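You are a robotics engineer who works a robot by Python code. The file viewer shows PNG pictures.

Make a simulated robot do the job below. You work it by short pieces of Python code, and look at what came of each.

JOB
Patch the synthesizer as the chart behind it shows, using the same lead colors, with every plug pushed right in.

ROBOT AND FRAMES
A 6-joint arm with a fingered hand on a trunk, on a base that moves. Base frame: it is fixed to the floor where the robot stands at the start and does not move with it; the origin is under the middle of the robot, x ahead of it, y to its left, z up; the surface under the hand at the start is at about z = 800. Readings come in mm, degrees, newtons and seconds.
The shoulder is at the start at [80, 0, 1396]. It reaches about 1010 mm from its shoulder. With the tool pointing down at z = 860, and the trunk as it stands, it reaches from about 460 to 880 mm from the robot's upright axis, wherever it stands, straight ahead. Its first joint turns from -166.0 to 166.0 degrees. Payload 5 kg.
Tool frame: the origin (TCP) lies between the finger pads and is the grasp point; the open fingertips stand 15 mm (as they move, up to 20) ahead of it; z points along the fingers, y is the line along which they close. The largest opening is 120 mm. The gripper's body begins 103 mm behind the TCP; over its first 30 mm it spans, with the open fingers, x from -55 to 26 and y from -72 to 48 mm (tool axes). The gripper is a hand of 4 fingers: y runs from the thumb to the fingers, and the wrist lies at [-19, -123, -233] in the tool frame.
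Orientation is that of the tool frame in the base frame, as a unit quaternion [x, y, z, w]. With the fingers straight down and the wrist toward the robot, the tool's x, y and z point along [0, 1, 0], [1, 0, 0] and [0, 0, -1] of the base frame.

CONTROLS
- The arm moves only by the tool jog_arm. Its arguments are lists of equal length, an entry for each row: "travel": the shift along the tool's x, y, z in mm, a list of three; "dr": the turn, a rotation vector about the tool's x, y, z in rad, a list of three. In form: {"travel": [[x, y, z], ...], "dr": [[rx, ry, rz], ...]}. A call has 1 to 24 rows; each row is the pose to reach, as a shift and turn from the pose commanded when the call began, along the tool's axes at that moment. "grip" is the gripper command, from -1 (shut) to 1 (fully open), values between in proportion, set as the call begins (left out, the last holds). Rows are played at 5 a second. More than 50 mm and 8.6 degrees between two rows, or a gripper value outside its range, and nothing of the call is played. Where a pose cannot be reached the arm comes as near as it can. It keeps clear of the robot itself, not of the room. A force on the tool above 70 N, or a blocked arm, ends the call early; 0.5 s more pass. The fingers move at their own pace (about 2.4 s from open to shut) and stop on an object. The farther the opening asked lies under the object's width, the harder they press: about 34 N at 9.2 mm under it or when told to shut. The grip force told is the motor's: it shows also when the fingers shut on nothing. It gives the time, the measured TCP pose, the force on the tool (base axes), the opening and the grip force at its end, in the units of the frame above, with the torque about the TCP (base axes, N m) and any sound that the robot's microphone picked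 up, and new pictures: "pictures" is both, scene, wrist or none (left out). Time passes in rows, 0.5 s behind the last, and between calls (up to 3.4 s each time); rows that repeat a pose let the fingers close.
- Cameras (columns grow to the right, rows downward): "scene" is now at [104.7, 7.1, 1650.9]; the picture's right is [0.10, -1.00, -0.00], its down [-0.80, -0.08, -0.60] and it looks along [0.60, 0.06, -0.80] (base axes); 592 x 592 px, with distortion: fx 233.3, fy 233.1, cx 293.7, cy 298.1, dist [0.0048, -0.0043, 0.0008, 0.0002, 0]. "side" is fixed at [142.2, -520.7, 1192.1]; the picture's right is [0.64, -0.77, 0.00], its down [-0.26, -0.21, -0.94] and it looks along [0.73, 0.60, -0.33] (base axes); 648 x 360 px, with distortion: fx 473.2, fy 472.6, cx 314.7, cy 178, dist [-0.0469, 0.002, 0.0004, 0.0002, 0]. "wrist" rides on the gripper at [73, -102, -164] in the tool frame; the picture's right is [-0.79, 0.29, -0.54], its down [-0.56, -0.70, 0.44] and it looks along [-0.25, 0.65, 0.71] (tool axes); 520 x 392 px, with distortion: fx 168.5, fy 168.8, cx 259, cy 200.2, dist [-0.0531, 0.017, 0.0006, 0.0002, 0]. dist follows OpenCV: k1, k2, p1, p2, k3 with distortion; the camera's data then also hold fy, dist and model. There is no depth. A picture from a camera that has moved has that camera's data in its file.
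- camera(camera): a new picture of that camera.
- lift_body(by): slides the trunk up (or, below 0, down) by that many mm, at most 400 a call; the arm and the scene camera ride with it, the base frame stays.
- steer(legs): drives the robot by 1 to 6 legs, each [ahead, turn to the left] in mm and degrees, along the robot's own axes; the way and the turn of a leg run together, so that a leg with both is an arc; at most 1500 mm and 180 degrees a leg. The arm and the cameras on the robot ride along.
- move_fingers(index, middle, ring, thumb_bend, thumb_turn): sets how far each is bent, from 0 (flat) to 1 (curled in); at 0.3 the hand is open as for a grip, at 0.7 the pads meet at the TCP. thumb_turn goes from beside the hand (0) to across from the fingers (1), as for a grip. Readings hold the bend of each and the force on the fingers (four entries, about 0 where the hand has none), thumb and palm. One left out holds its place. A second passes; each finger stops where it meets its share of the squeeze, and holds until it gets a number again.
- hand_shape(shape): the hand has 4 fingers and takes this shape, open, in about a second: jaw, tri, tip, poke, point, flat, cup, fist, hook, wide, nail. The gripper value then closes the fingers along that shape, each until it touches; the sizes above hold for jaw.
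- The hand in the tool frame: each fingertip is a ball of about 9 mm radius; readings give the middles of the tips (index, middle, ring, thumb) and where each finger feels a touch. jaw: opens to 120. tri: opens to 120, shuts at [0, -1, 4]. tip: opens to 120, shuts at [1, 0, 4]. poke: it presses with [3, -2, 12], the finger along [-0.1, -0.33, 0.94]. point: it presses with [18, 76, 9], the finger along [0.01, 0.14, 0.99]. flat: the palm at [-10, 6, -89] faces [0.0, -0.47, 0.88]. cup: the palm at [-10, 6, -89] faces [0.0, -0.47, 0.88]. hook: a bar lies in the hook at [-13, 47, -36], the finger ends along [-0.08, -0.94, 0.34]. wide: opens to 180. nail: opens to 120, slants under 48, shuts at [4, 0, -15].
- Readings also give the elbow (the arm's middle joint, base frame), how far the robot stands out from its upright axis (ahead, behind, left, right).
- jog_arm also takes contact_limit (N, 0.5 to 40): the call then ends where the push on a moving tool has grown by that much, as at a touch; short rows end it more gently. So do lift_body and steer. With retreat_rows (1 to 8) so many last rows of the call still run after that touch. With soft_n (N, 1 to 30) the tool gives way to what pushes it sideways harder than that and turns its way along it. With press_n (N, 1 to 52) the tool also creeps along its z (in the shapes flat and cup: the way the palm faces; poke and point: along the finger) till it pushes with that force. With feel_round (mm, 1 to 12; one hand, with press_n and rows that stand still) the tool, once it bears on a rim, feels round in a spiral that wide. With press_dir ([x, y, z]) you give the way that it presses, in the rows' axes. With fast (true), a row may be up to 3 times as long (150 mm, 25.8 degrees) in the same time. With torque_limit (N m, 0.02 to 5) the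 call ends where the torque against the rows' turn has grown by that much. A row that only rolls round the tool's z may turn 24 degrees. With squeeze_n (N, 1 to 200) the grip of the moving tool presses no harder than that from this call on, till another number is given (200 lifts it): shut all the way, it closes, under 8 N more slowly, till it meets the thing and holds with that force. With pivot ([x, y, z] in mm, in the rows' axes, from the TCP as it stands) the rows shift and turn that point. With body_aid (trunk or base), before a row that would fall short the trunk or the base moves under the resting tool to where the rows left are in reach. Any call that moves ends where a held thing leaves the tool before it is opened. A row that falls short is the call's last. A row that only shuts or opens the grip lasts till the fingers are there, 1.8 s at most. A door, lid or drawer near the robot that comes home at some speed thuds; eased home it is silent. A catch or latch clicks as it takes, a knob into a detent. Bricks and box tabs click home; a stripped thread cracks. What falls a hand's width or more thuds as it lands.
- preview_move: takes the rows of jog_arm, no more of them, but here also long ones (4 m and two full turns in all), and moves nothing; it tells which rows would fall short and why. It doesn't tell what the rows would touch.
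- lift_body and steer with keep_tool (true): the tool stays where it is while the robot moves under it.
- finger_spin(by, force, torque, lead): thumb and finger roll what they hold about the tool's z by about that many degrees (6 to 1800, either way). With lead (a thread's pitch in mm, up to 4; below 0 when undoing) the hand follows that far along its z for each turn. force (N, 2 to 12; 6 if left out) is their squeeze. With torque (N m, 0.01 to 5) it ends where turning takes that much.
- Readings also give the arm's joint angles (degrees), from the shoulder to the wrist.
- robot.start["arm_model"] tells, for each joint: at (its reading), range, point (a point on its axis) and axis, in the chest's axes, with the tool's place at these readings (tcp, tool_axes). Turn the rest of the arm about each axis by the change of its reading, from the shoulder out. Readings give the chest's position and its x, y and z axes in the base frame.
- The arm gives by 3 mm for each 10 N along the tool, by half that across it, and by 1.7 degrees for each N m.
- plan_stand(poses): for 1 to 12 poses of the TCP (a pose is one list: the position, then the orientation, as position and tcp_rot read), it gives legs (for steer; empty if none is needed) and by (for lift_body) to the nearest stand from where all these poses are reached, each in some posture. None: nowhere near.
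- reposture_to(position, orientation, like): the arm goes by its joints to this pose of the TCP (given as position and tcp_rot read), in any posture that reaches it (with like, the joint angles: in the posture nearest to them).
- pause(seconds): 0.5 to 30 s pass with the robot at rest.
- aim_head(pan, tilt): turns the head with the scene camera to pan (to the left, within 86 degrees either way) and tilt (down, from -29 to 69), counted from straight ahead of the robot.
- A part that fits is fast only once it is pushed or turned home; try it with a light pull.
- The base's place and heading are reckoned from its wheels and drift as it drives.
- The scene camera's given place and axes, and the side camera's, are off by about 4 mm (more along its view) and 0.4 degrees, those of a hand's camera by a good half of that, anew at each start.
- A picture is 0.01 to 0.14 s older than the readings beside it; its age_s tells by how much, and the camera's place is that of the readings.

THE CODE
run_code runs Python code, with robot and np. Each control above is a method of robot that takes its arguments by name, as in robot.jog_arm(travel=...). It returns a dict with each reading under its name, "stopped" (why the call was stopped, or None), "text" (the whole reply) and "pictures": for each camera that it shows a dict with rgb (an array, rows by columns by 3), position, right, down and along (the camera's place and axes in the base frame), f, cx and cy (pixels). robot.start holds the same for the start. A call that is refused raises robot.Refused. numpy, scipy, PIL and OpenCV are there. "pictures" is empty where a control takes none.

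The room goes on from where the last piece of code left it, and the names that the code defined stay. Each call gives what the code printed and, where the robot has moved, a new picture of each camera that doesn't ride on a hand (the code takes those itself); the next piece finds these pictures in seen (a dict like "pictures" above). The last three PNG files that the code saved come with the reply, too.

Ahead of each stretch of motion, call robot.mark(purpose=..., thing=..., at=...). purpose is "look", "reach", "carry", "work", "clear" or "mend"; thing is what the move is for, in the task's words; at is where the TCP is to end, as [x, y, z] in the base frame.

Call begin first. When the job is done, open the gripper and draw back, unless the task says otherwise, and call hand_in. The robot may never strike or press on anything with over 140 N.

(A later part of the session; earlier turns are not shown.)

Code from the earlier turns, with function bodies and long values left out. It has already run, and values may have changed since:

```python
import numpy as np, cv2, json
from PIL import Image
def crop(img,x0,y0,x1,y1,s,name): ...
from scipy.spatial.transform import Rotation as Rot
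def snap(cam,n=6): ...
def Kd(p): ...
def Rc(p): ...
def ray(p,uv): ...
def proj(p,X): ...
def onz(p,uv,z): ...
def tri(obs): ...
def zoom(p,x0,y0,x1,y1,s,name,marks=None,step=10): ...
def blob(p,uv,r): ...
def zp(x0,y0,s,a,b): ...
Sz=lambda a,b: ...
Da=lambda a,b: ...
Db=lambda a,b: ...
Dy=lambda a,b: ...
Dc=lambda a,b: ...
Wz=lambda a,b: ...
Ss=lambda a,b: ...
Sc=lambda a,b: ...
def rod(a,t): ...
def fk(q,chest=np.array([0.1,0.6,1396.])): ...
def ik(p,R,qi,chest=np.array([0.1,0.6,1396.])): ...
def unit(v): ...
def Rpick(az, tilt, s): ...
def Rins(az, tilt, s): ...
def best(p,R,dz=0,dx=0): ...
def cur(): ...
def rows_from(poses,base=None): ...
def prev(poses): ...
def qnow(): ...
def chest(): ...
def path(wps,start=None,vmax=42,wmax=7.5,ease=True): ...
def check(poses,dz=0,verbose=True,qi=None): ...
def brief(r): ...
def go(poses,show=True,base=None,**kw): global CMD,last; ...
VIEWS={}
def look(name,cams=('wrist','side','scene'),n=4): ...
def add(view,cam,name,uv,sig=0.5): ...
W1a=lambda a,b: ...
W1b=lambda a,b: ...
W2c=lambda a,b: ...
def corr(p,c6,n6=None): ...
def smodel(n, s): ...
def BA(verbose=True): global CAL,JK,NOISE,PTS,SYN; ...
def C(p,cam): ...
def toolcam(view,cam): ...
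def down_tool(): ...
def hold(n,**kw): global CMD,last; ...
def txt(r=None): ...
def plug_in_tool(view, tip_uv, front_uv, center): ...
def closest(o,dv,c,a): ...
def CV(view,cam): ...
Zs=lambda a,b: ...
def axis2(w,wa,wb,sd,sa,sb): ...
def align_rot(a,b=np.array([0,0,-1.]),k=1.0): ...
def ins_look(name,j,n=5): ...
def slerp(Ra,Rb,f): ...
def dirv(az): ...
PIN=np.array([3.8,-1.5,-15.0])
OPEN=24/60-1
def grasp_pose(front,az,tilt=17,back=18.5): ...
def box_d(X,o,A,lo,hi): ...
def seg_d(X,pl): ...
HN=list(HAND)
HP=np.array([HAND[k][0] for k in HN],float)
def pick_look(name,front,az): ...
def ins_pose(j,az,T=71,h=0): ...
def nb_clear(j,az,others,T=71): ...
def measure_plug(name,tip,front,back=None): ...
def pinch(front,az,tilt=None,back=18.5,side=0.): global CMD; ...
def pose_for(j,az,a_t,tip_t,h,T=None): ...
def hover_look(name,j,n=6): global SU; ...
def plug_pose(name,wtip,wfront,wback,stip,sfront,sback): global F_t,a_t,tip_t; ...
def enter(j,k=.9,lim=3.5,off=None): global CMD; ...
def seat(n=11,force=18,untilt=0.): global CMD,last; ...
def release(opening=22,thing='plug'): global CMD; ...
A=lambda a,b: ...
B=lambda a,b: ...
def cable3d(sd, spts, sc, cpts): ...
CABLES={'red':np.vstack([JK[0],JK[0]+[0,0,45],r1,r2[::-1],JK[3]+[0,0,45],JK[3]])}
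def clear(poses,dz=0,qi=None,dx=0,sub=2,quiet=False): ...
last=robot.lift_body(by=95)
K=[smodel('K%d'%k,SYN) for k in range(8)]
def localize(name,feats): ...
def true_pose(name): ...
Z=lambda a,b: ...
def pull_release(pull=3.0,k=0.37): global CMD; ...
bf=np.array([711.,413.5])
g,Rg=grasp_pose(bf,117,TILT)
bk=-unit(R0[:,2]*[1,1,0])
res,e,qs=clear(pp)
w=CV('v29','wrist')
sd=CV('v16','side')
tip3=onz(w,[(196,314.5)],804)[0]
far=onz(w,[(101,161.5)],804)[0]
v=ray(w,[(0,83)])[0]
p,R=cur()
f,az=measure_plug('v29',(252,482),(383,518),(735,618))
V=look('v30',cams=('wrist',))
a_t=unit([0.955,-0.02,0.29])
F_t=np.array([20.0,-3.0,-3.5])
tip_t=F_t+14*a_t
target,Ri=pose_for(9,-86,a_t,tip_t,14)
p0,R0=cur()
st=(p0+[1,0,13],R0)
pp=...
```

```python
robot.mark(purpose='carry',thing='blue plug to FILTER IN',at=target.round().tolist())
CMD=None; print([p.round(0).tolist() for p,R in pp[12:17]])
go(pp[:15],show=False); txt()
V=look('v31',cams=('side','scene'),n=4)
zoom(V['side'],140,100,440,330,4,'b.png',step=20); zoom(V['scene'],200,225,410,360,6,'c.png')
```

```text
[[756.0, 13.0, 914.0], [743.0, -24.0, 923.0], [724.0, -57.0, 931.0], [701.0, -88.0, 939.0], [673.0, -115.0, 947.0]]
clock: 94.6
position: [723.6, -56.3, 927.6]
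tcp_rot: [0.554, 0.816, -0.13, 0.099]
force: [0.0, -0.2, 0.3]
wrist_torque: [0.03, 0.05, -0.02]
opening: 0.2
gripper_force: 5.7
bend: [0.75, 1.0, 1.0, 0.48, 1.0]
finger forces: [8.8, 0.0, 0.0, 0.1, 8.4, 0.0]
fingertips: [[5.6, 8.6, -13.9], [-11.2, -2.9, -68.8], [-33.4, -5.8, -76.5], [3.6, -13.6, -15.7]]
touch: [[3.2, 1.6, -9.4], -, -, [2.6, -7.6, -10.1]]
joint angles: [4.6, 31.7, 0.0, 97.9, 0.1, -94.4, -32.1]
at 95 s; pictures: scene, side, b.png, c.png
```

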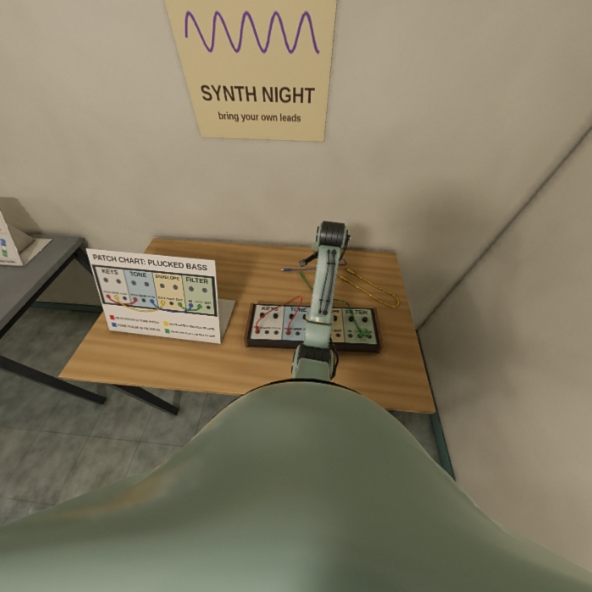

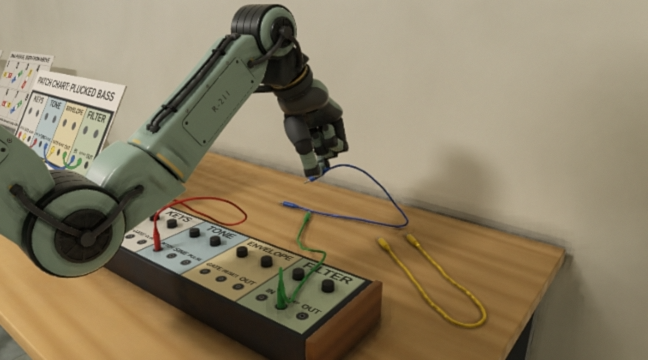

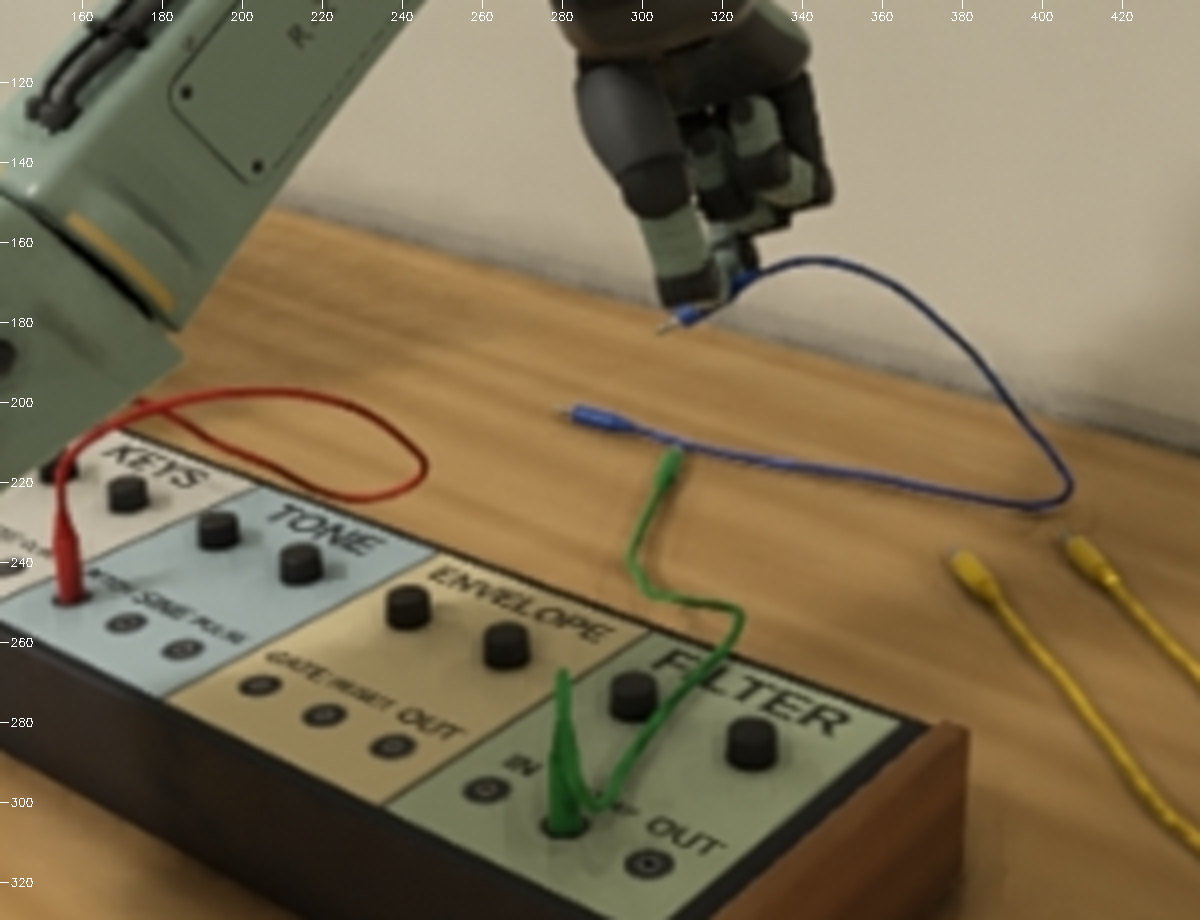

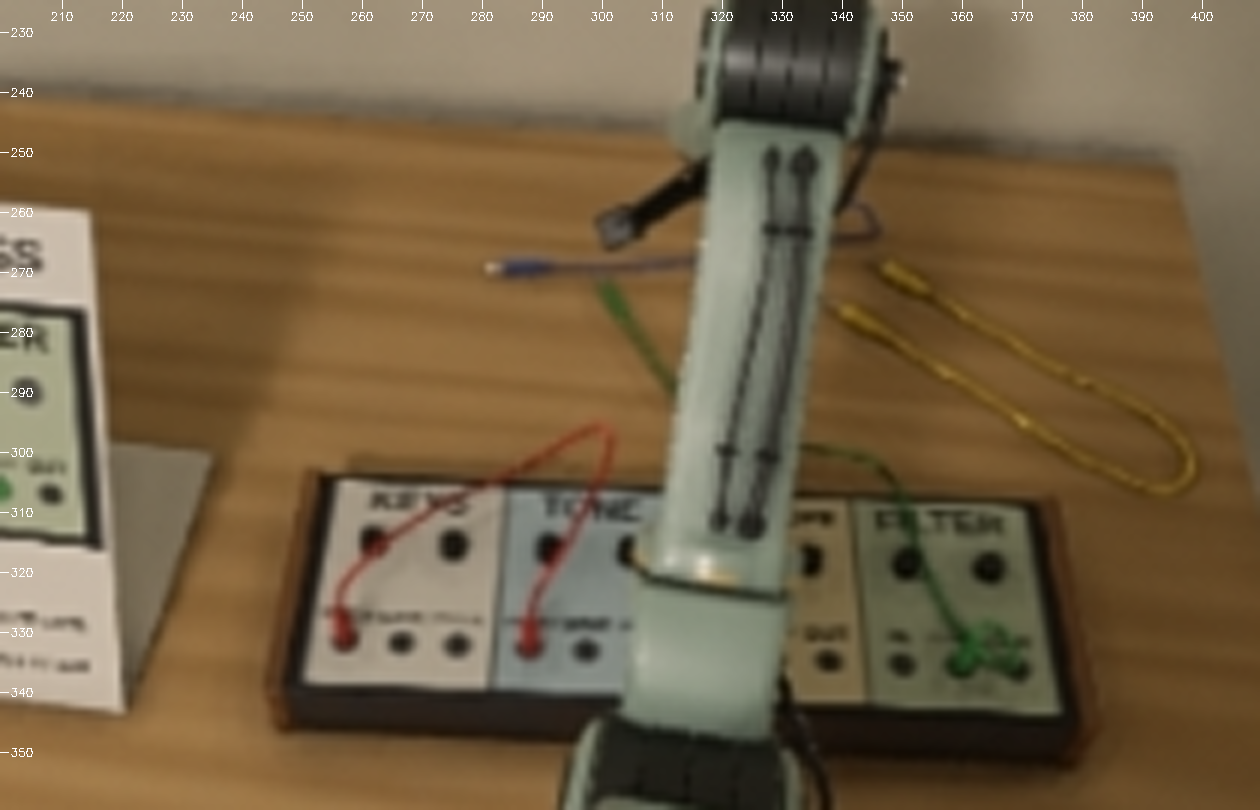

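```python
p1,R1=CMD
pp=path([(np.array([650,-112,940.]),slerp(R1,Ri,.35)),(np.array([550,-150,935.]),slerp(R1,Ri,.78)),(target+[6,0,18],Ri),(target,Ri)],start=CMD,vmax=32,wmax=7.5)
res,e,qs=clear(pp); print(len(pp),prev(pp+[(target-[0,0,30],Ri)]).split('\n')[0])
assert min(v[0] for v in res.values())>12
go(pp,show=False); txt(); CMD=None
hover_look('v32',9)
w=CV('v32','wrist'); zoom(w,170,40,330,270,5,'c.png',marks=proj(w,np.vstack([K,JK])),step=20)
```

```text
ik err 0.0 q min [-11. -13. 101. -65. -95. -39.] q max [  4.  30. 127.  -3. -66. -18.] end [-11. -13. 123. -65. -66. -18.]
{'chart': (238.4, 'wrist', 9), 'strut': (254.6, 'wrist', 8), 'synth': (36.7, 'itip', 9), 'knobs': (30.7, 'iPIP', 9), 'table': (54.5, 'camb', 9), 'wall': (221.9, 'rMCP', 0), 'red': (51.6, 'palm2', 9), 'green': (28.0, 'itip', 9)}
10 every row is in reach
clock: 97.2
position: [493.1, -156.0, 896.9]
tcp_rot: [0.551, 0.585, -0.399, 0.442]
force: [0.1, -0.4, -0.9]
wrist_torque: [0.05, 0.06, 0.0]
opening: 0.2
gripper_force: 5.3
bend: [0.75, 1.0, 1.0, 0.48, 1.0]
finger forces: [8.7, 0.1, 0.1, 0.0, 8.3, 0.0]
fingertips: [[5.6, 8.6, -13.9], [-11.2, -2.9, -68.8], [-33.4, -5.8, -76.5], [3.6, -13.6, -15.7]]
touch: [[2.8, 1.7, -8.9], -, -, [4.3, -6.0, -8.3]]
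joint angles: [-10.8, -13.1, 0.0, 123.1, -65.2, -65.8, -17.7]
at 98 s; pictures: scene, side, a.png, b.png, c.png
```

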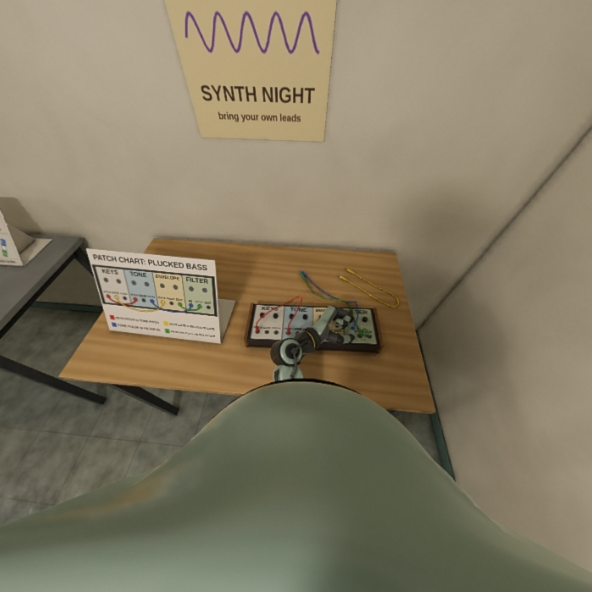

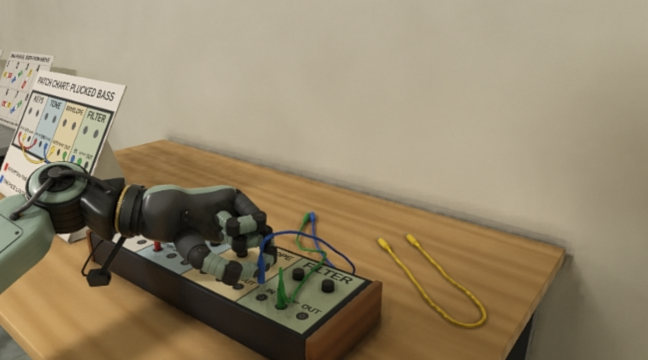

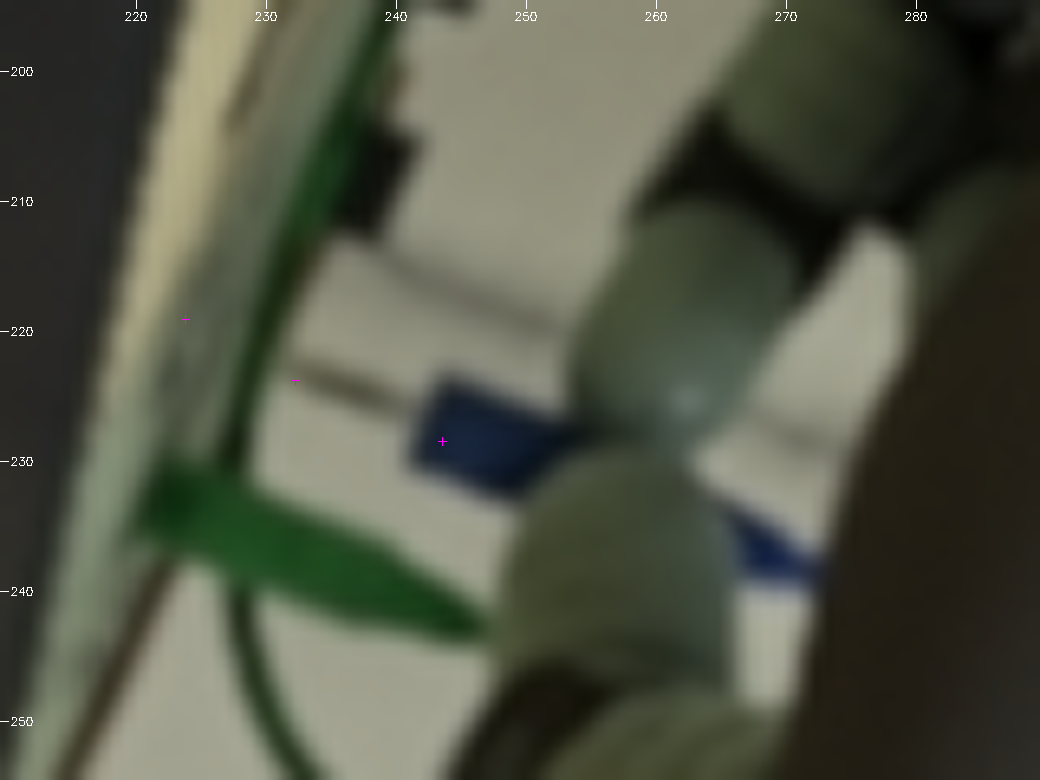

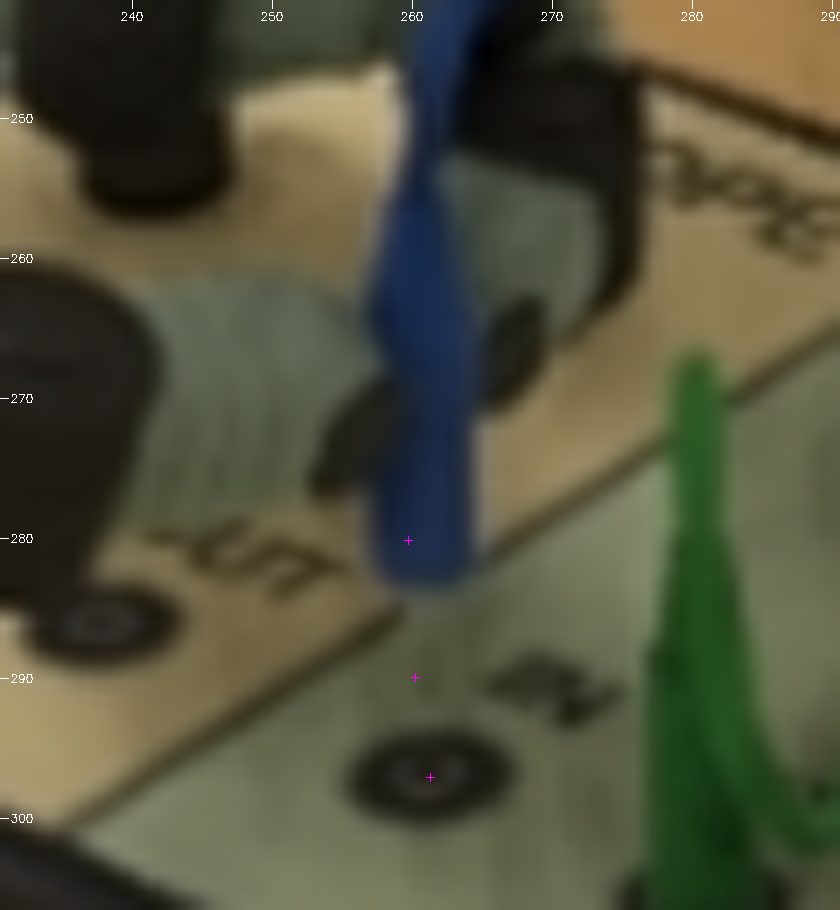

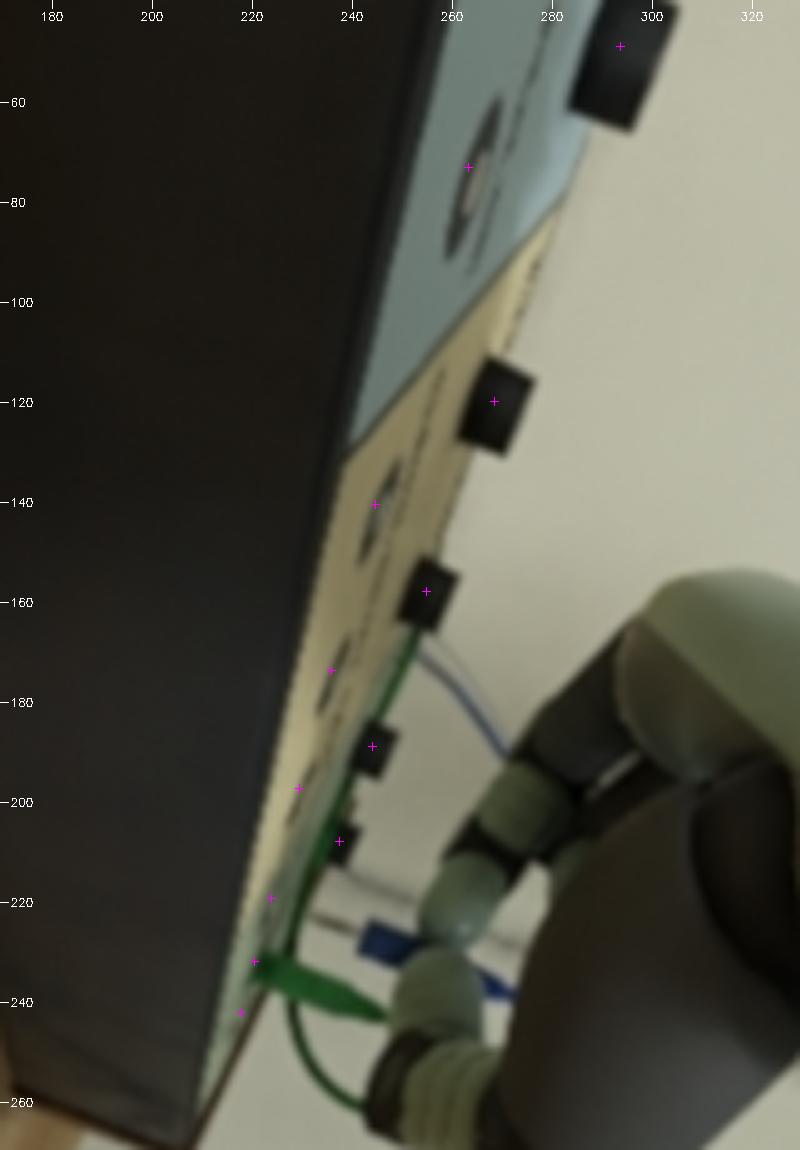

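```python
localize('v32',[('K4',Z(497,405)),('K5',Z(429,594)),('K6',Z(374,749)),('J5',Z(474,180)),('J6',Z(379,511)),('J7',Z(334,676))])
F,a=plug_pose('v32',(295,370),(420,418),(805,570),(423,660),(424,565),(420,215))
print('tip rel jack',F+14*a-JK[9])
robot.mark(purpose='work',thing='blue plug into FILTER IN',at=(cur()[0]-[0,0,25]).round().tolist())
enter(9,k=.7); ins_look('v33',9)
```

```text
hand offset [ 0.07  0.97 -0.9  -0.07  0.02 -0.08] res px [-0.1  0.2 -0.   0.2  0.  -0.  -0.1 -0.2  0.2  0.1  0.1 -0.2]
front [ 491.5 -147.1  875.4] [array([-0.,  0.]), array([ 0., -0.])] axis [-0.034  0.016 -0.999] lean 2.1 tool [ 0.961 -0.053  0.273] [23.1 -1.4 -2.4]
tip rel jack [-0.06233232  0.06348382  7.85162354]
camera height 25.045493354090127 tilt 73.83339858008534
clock: 100.9
position: [493.0, -156.1, 881.9]
tcp_rot: [0.553, 0.578, -0.395, 0.451]
force: [-0.8, 0.1, -1.3]
wrist_torque: [0.0, 0.02, 0.01]
opening: 0.4
gripper_force: 10.5
shape: nail
bend: [0.75, 1.0, 1.0, 0.48, 1.0]
finger forces: [8.9, 0.0, 0.1, 0.0, 9.1, 0.1]
fingertips: [[5.6, 8.6, -13.9], [-11.2, -2.9, -68.8], [-33.4, -5.8, -76.5], [4.3, -14.4, -16.6]]
touch: [[1.9, 1.0, -8.5], -, -, [3.3, -7.2, -9.1]]
joint angles: [-10.9, -14.1, 0.0, 120.6, -67.9, -64.0, -13.2]
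elbow: [22.1, -13.3, 901.1]
joints allow a turn about the tool's z of: [110.0, -90.0]
trunk travel left (down, up): [-585.0, 255.0]
robot x, y, heading: [2.1, 0.3, 0.1]
stands out: [550.0, 296.0, 338.0, 338.0]
chest position: [-1.8, -1.0, 1306.0]
chest axes: [[1.0, 0.0, 0.0], [0.0, 1.0, 0.0], [0.0, 0.0, 1.0]]
head pan, tilt: [5.6, 53.1]
stopped in row 10: the force on the tool changed by as much as was asked; the commanded pose now lies on the row's line, as far along as the tool got
tip rel jack [ 0.6 -0.4 -7.3] [-0.8, 0.1, -1.3]
front above panel (if not slipped) [ 0.8 -0.5  6.7]
at 101 s; pictures: scene, side, a.png
```

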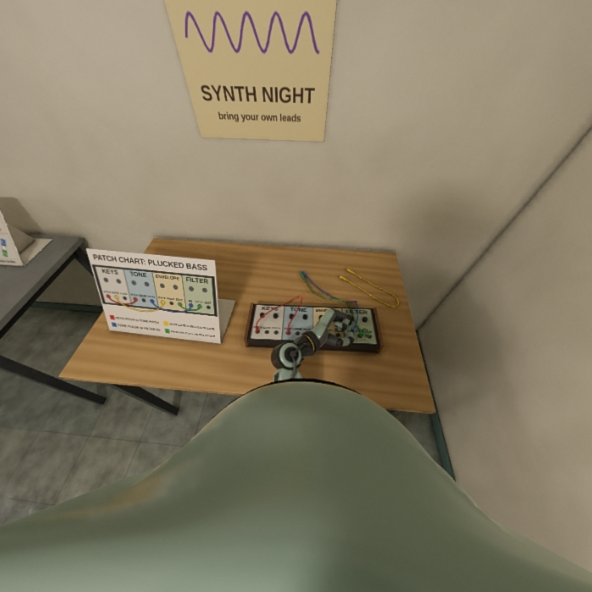

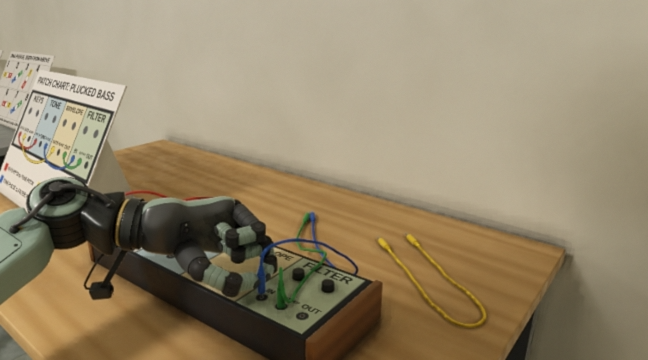

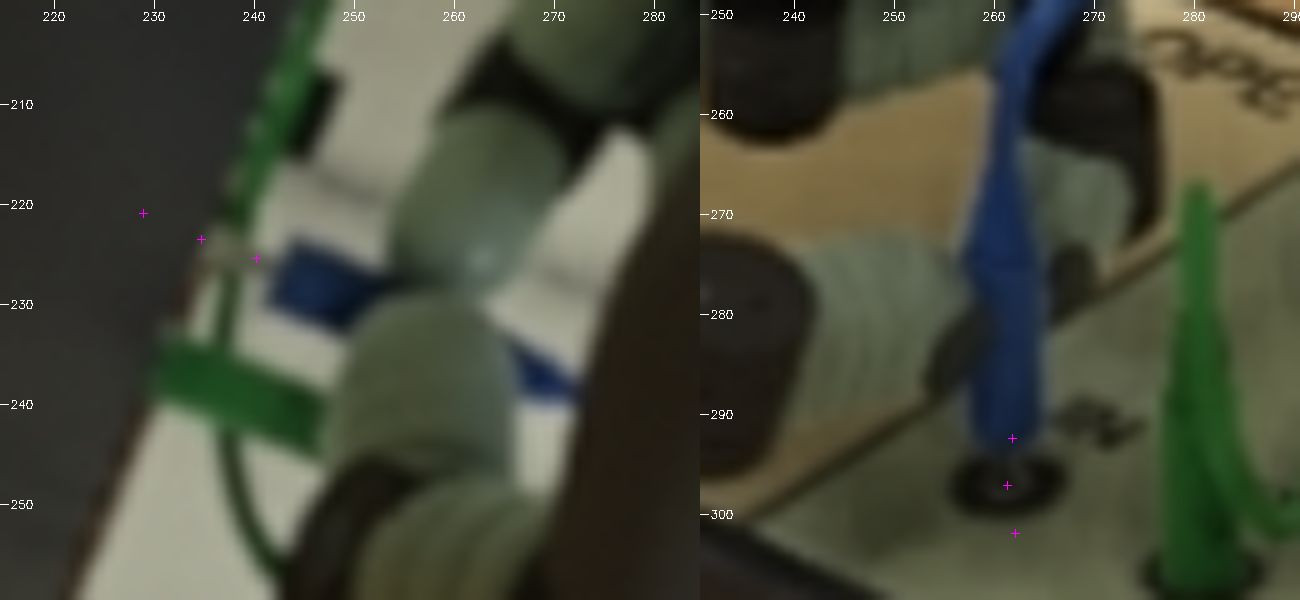

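```python
seat(11,18,1.5)
ins_look('v34',9)
if 'snap' in last['text']:
    pull_release(k=0.44)
    release(22,'blue plug in FILTER IN')
    V=look('v35',cams=('side','scene'),n=10)
    zoom(V['side'],280,200,350,270,14,'b.png'); zoom(V['scene'],285,255,375,325,12,'c.png')
```

```text
clock: 103.2
position: [492.2, -155.4, 866.9]
tcp_rot: [0.56, 0.58, -0.388, 0.446]
force: [-3.3, -2.3, 16.0]
mean force: [-1.47, 0.14, 11.75]
wrist_torque: [0.11, 0.08, -0.01]
opening: 0.0
gripper_force: 24.9
bend: [0.75, 1.0, 1.0, 0.48, 1.0]
finger forces: [22.1, 0.0, 0.0, 0.0, 23.2, 0.1]
fingertips: [[5.3, 8.0, -12.5], [-11.2, -2.9, -68.8], [-33.4, -5.8, -76.5], [1.1, -14.1, -17.1]]
touch: [[1.7, 2.0, -6.9], -, -, [2.4, -6.7, -8.1]]
joint angles: [-10.6, -14.3, 0.0, 118.8, -67.8, -62.9, -10.3]
heard: snap
front above panel (if not slipped) [ 0.1  0.7 -8.1]
pull [491.9, -156.7, 869.0] [-0.3, 0.4, 1.0] []
open 23.3 [-0.3, 0.2, -0.2] [0.0, 0.0, 0.0, 0.0, 0.0, 0.0]
at 106 s; pictures: scene, side, a.png, b.png, c.png
```

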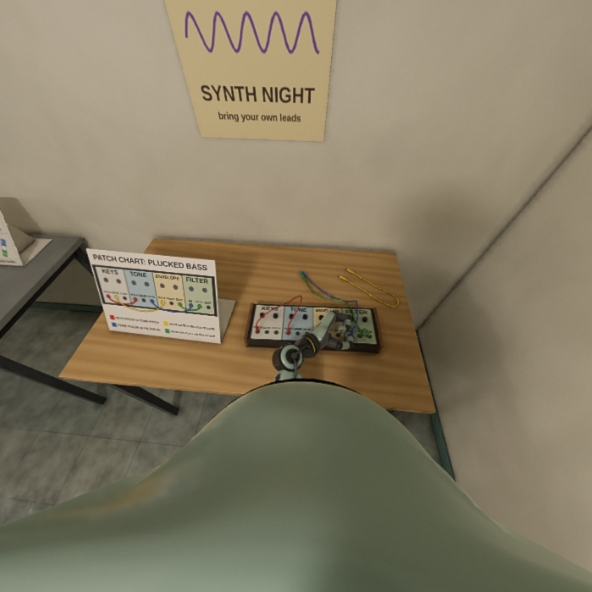

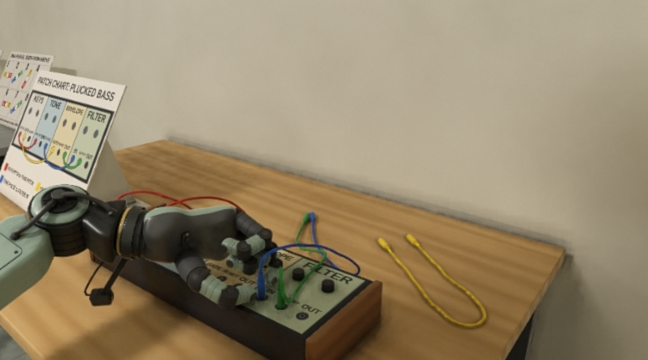

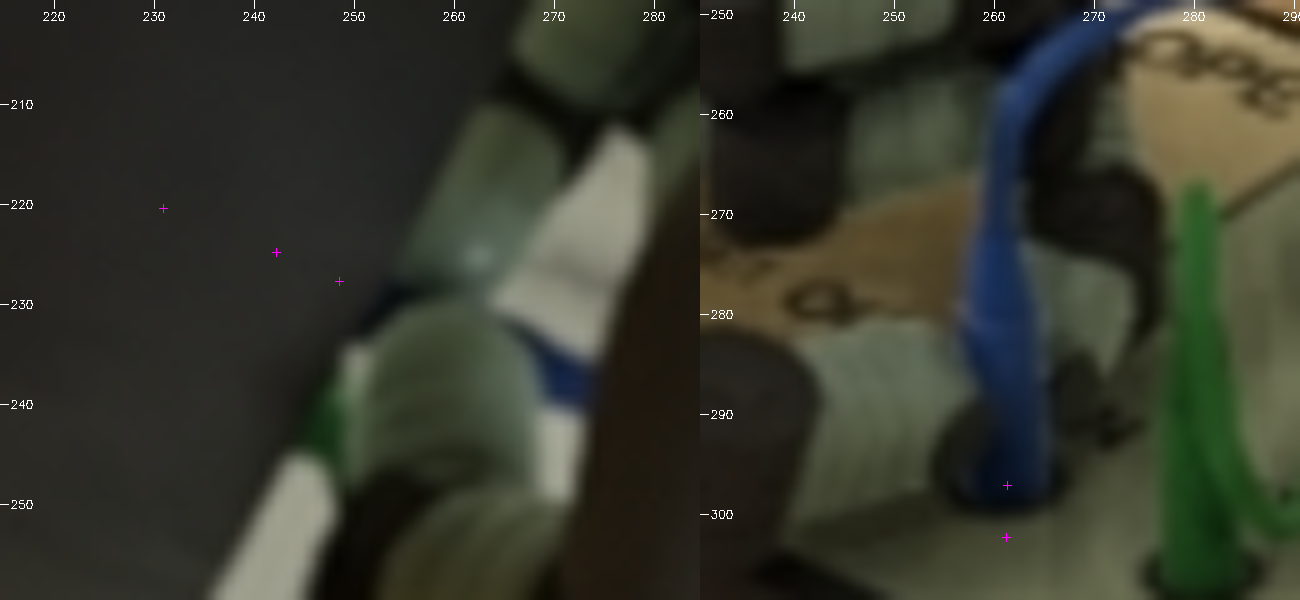

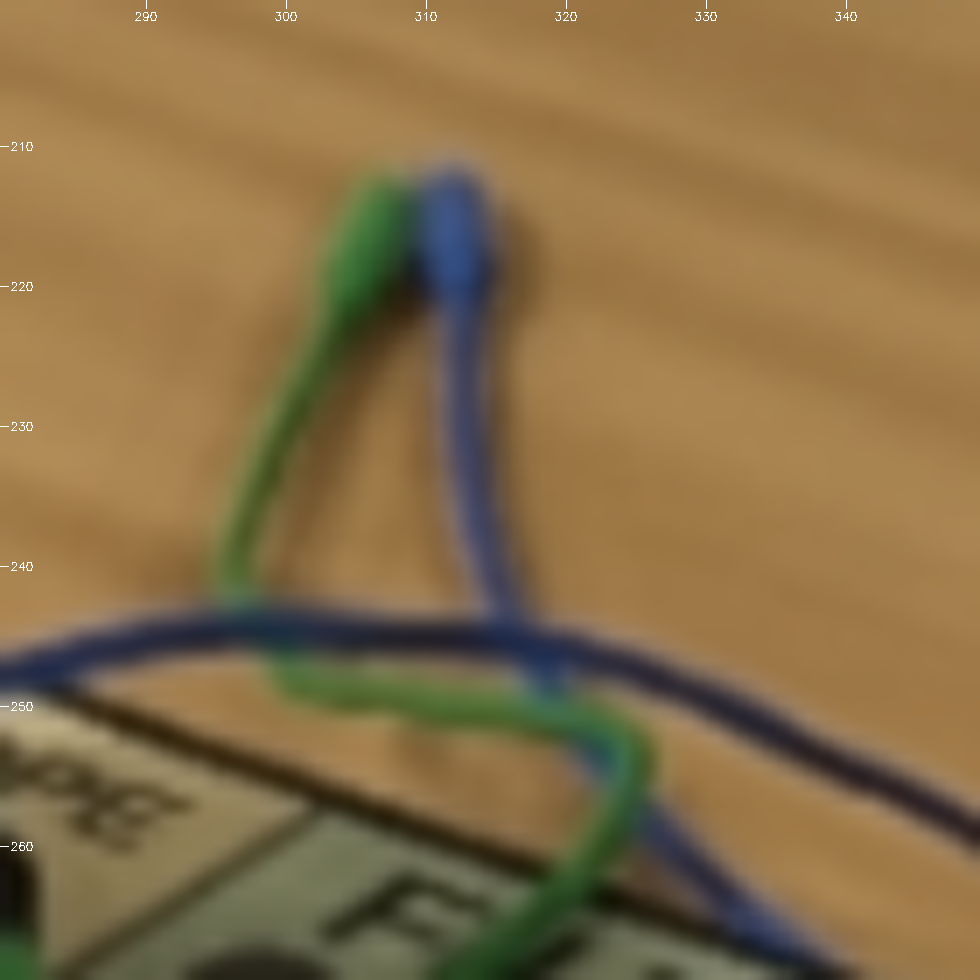

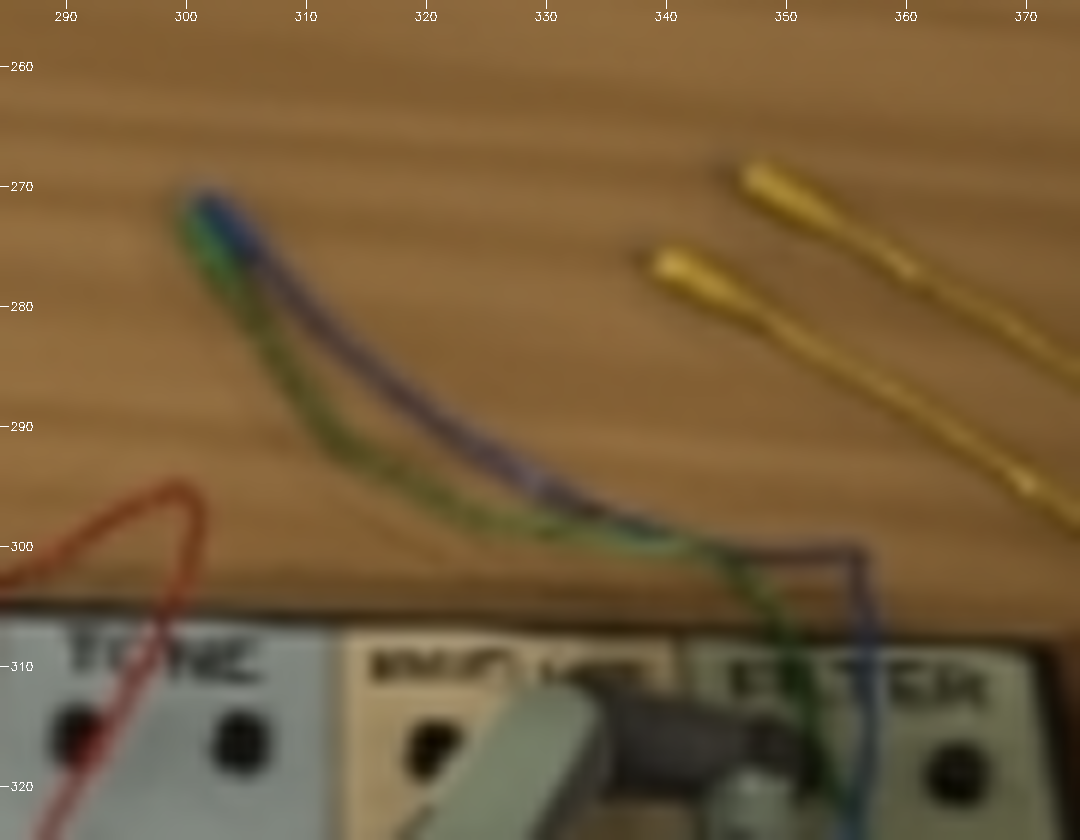

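```python
sd=CV('v35','side'); sc=CV('v35','scene')
A=lambda a,b:zp(280,200,14,a,b); B=lambda a,b:zp(285,255,12,a,b)
gs=[A(*x) for x in [(385,205),(355,280),(335,335),(295,410),(255,490),(235,580),(290,680),(450,710),(600,720),(640,770),(600,860),(470,975)]]
gc=[B(*x) for x in [(190,212),(215,262),(255,320),(300,390),(340,450),(420,490),(500,525),(600,537),(690,547),(745,575),(780,620),(800,700),(815,790)]]
bs=[A(*x) for x in [(452,195),(458,275),(462,340),(468,430),(485,520),(510,610),(550,690),(610,770),(680,850),(790,950)]]
bc=[B(*x) for x in [(205,205),(255,255),(310,320),(400,395),(480,450),(560,495),(650,530),(750,555),(855,550),(868,640),(865,750)]]
G3=cable3d(sd,gs,sc,gc); B3=cable3d(sd,bs,sc,bc); print(G3.round(0)); print(B3.round(0))
print(onz(sd,gs[:6],804.5).round(0),onz(sd,bs[:6],804.5).round(0)); print(onz(sc,gc[:6],804.5).round(0),onz(sc,bc[:6],804.5).round(0))
zoom(sd,230,200,380,330,7,'a.png'); zoom(sc,320,290,390,350,12,'b.png')
```

```text
[[ 803.   44.  805.]
 [ 786.   35.  802.]
 [ 771.   25.  802.]
 [ 604. -114.  895.]
 [ 623.  -92.  872.]
 [ 707.  -13.  802.]
 [ 568. -145.  890.]
 [ 651.  -95.  835.]
 [ 639. -126.  849.]
 [ 645. -127.  841.]
 [ 669. -103.  811.]
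 [ 583. -155.  854.]]
[[ 814.   40.  804.]
 [ 797.   25.  802.]
 [ 784.   14.  799.]
 [ 598. -142.  904.]
 [ 609. -135.  888.]
 [ 631. -121.  864.]
 [ 711.  -61.  801.]
 [ 674. -100.  819.]
 [ 689.  -99.  802.]
 [ 681. -121.  800.]]
[[804.  44. 804.]
 [782.  31. 804.]
 [766.  21. 804.]
 [745.  10. 804.]
 [724.  -1. 804.]
 [703. -16. 804.]] [[812.  39. 804.]
 [792.  21. 804.]
 [776.   7. 804.]
 [755. -11. 804.]
 [736. -30. 804.]
 [719. -48. 804.]]
[[807.  46. 804.]
 [784.  35. 804.]
 [758.  18. 804.]
 [727.   1. 804.]
 [702. -15. 804.]
 [687. -43. 804.]] [[811.  40. 804.]
 [789.  20. 804.]
 [760.  -1. 804.]
 [728. -34. 804.]
 [707. -62. 804.]
 [690. -90. 804.]]
at 106 s; pictures: a.png, b.png
```

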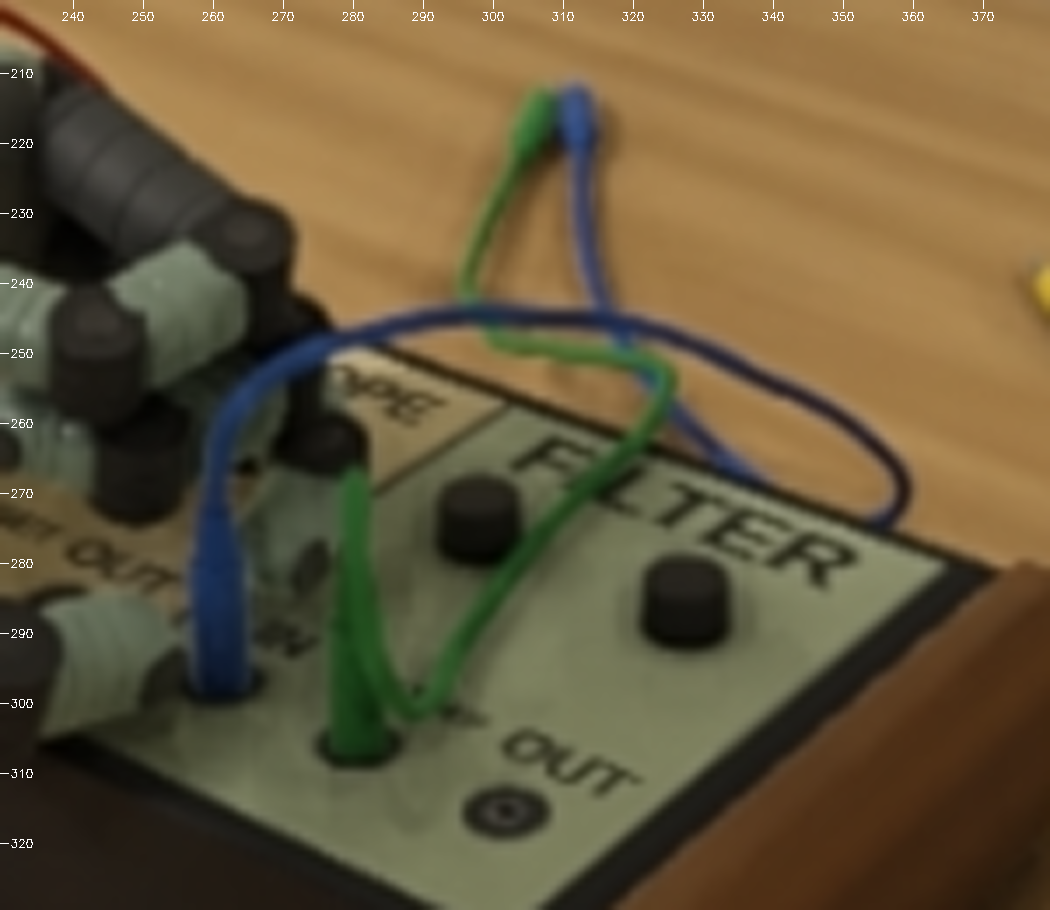

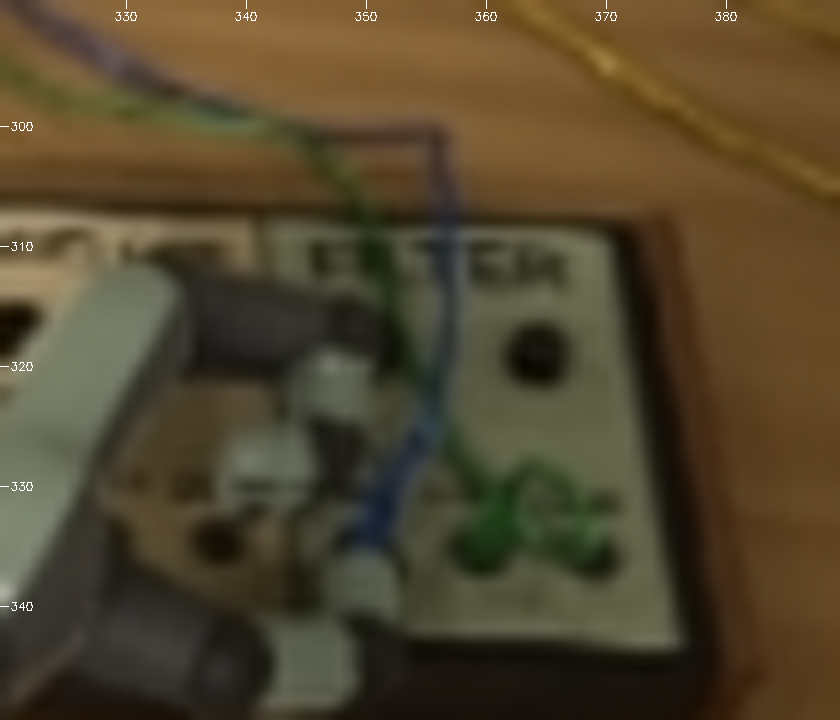

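```python
CABLES['green']=np.array([JK[10],JK[10]+[0,0,45],JK[10]+[0,-15,60],JK[10]+[-3,-35,40],JK[10]+[20,-20,15],[583,-158,860],[640,-128,848],[655,-90,833],[690,-40,808]])
CABLES['blue']=np.array([JK[9],JK[9]+[0,0,50],[515,-158,920],[560,-172,912],[620,-185,870],[660,-180,820],[681,-125,802]])
GF=np.array([806,45.,0]); gd=dirv(30); gl=dirv(120)
def sweep_pose(s,l,h,az=30,tilt=15,roll=2.0):
    R=Rot.from_rotvec(np.radians(roll)*dirv(az)).as_matrix()@Rpick(az,tilt,1)
    c=GF-s*gd+l*gl+[0,0,808.8+h]; return c-R@PIN,R
g,Rg=sweep_pose(92,3,0)
print('index vs thumb height',(Rg@np.array([4,18,-14.7]))[2]-(Rg@np.array([3,-20,-14.7]))[2])
p0,R0=cur(); bk=-unit(R0[:,2]*[1,1,0])
robot.mark(purpose='clear',thing='blue plug in FILTER IN',at=(p0+bk*18+[0,0,105]).round().tolist())
CMD=None; go([(p0+bk*8+[-1,0,5],R0),(p0+bk*18+[-2,0,15],R0)],show=False); CMD=None
last=robot.lift_body(by=90); print(last['position'],last['force'],last['chest position'])
p0,R0=cur()
pp=path([(np.array([590,-95,985.]),slerp(R0,Rg,.42)),(np.array([705,-15,925.]),slerp(R0,Rg,.88)),(g+[0,0,60],Rg),(g+[0,0,25],Rg)],vmax=42,wmax=8)
res,e,qs=clear(pp); print(len(pp),prev(pp).split('\n')[0])
clear([sweep_pose(92,3,0),sweep_pose(70,25,0),sweep_pose(32,48,0)],qi=qs[-1])
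```

```text
index vs thumb height -1.0675194951617346
[488.6, -138.7, 973.3] [-0.1, 0.0, 0.7] [0.3, 1.1, 1396.4]
ik err 0.0 q min [-14. -12.  78. -66. -93. -11.] q max [ -7.  22. 121. -27. -69.  74.] end [ -7.  21.  78. -28. -73.  74.]
{'chart': (153.5, 'camb', 8), 'strut': (215.4, 'camb', 5), 'synth': (74.8, 'tMCP', 15), 'knobs': (98.9, 'flange', 15), 'table': (24.0, 'itip', 15), 'wall': (232.4, 'iPIP', 15), 'red': (34.9, 'tMCP', 15), 'green': (19.5, 'rPIP', 15), 'blue': (55.9, 'itip', 0)}
16 every row is in reach
ik err 0.0 q min [-13.  21.  62. -32. -70.  76.] q max [ -7.  28.  73. -28. -69.  85.] end [-13.  28.  62. -32. -69.  85.]
{'chart': (117.0, 'wrist', 2), 'strut': (150.1, 'wrist', 2), 'synth': (56.7, 'palm2', 0), 'knobs': (80.4, 'flange', 0), 'table': (-1.0, 'itip', 2), 'wall': (202.9, 'iPIP', 2), 'red': (20.3, 'flange', 0), 'green': (1.6, 'rPIP', 0), 'blue': (61.4, 'rPIP', 0)}
at 109 s; pictures: scene, side
```

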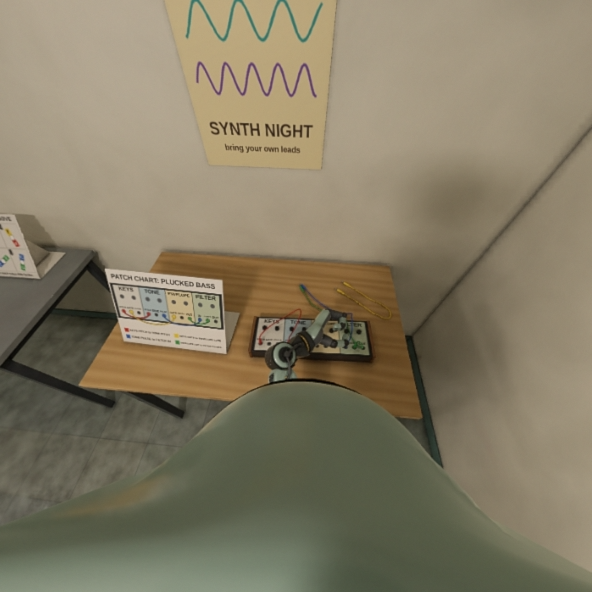

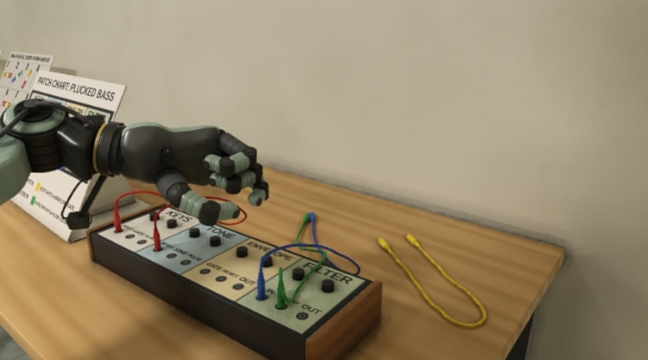

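```python
g,Rg=sweep_pose(85,3,0)
pp=path([(np.array([590,-95,985.]),slerp(R0,Rg,.42)),(np.array([710,-12,925.]),slerp(R0,Rg,.88)),(g+[0,0,60],Rg),(g+[0,0,25],Rg)],vmax=42,wmax=8)
robot.mark(purpose='reach',thing='second green plug (by its cord)',at=g.round().tolist())
CMD=None; go(pp,show=False,grip=18/60-1); CMD=None; txt()
V=look('v36',cams=('wrist','side'))
w=CV('v36','wrist')
zoom(w,160,160,320,280,7,'a.png',marks=proj(w,[GF-s*gd+[0,0,803] for s in (0,30,60,85)]))
def topview(p,x0,x1,y0,y1,z,s,name,marks=None):
    xs=np.arange(x1,x0,-1/s); ys=np.arange(y1,y0,-1/s); Y,X=np.meshgrid(ys,xs)
    uv=proj(p,np.c_[X.ravel(),Y.ravel(),np.full(X.size,z)]).astype(np.float32).reshape(*X.shape,2)
    im=cv2.remap(p['rgb'],uv[...,0],uv[...,1],cv2.INTER_CUBIC).copy()
    for x in range(int(x0//20+1)*20,int(x1),20): cv2.line(im,(0,int((x1-x)*s)),(10,int((x1-x)*s)),(255,255,255)); cv2.putText(im,str(x),(12,int((x1-x)*s)+4),0,.4,(255,255,255))
    for y in range(int(y0//20+1)*20,int(y1),20): cv2.line(im,(int((y1-y)*s),0),(int((y1-y)*s),10),(255,255,255)); cv2.putText(im,str(y),(int((y1-y)*s)-10,22),0,.4,(255,255,255))
    for m in (marks if marks is not None else []): cv2.drawMarker(im,(int((y1-m[1])*s),int((x1-m[0])*s)),(255,0,255),cv2.MARKER_CROSS,9,1)
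    Image.fromarray(im).save(name)
topview(w,700,850,-60,100,803,5,'b.png',marks=[g+Rg@np.array(t) for t in (last['fingertips'][0],last['fingertips'][3])])
```

```text
clock: 112.4
position: [730.8, 3.9, 816.6]
tcp_rot: [0.959, 0.253, 0.12, -0.05]
force: [0.5, -0.5, -0.3]
wrist_torque: [-0.04, 0.02, -0.01]
opening: 17.2
gripper_force: 0.1
bend: [0.72, 0.93, 0.95, 0.48, 1.0]
finger forces: [0.0, 0.1, 0.0, 0.0, 0.0, 0.0]
fingertips: [[3.7, 19.1, -13.4], [-11.6, -4.2, -55.9], [-33.1, -7.9, -65.6], [1.8, -20.0, -16.5]]
joint angles: [-7.0, 22.0, 0.0, 75.9, -28.1, -72.6, 74.7]
at 112 s; pictures: scene, side, a.png, b.png
```

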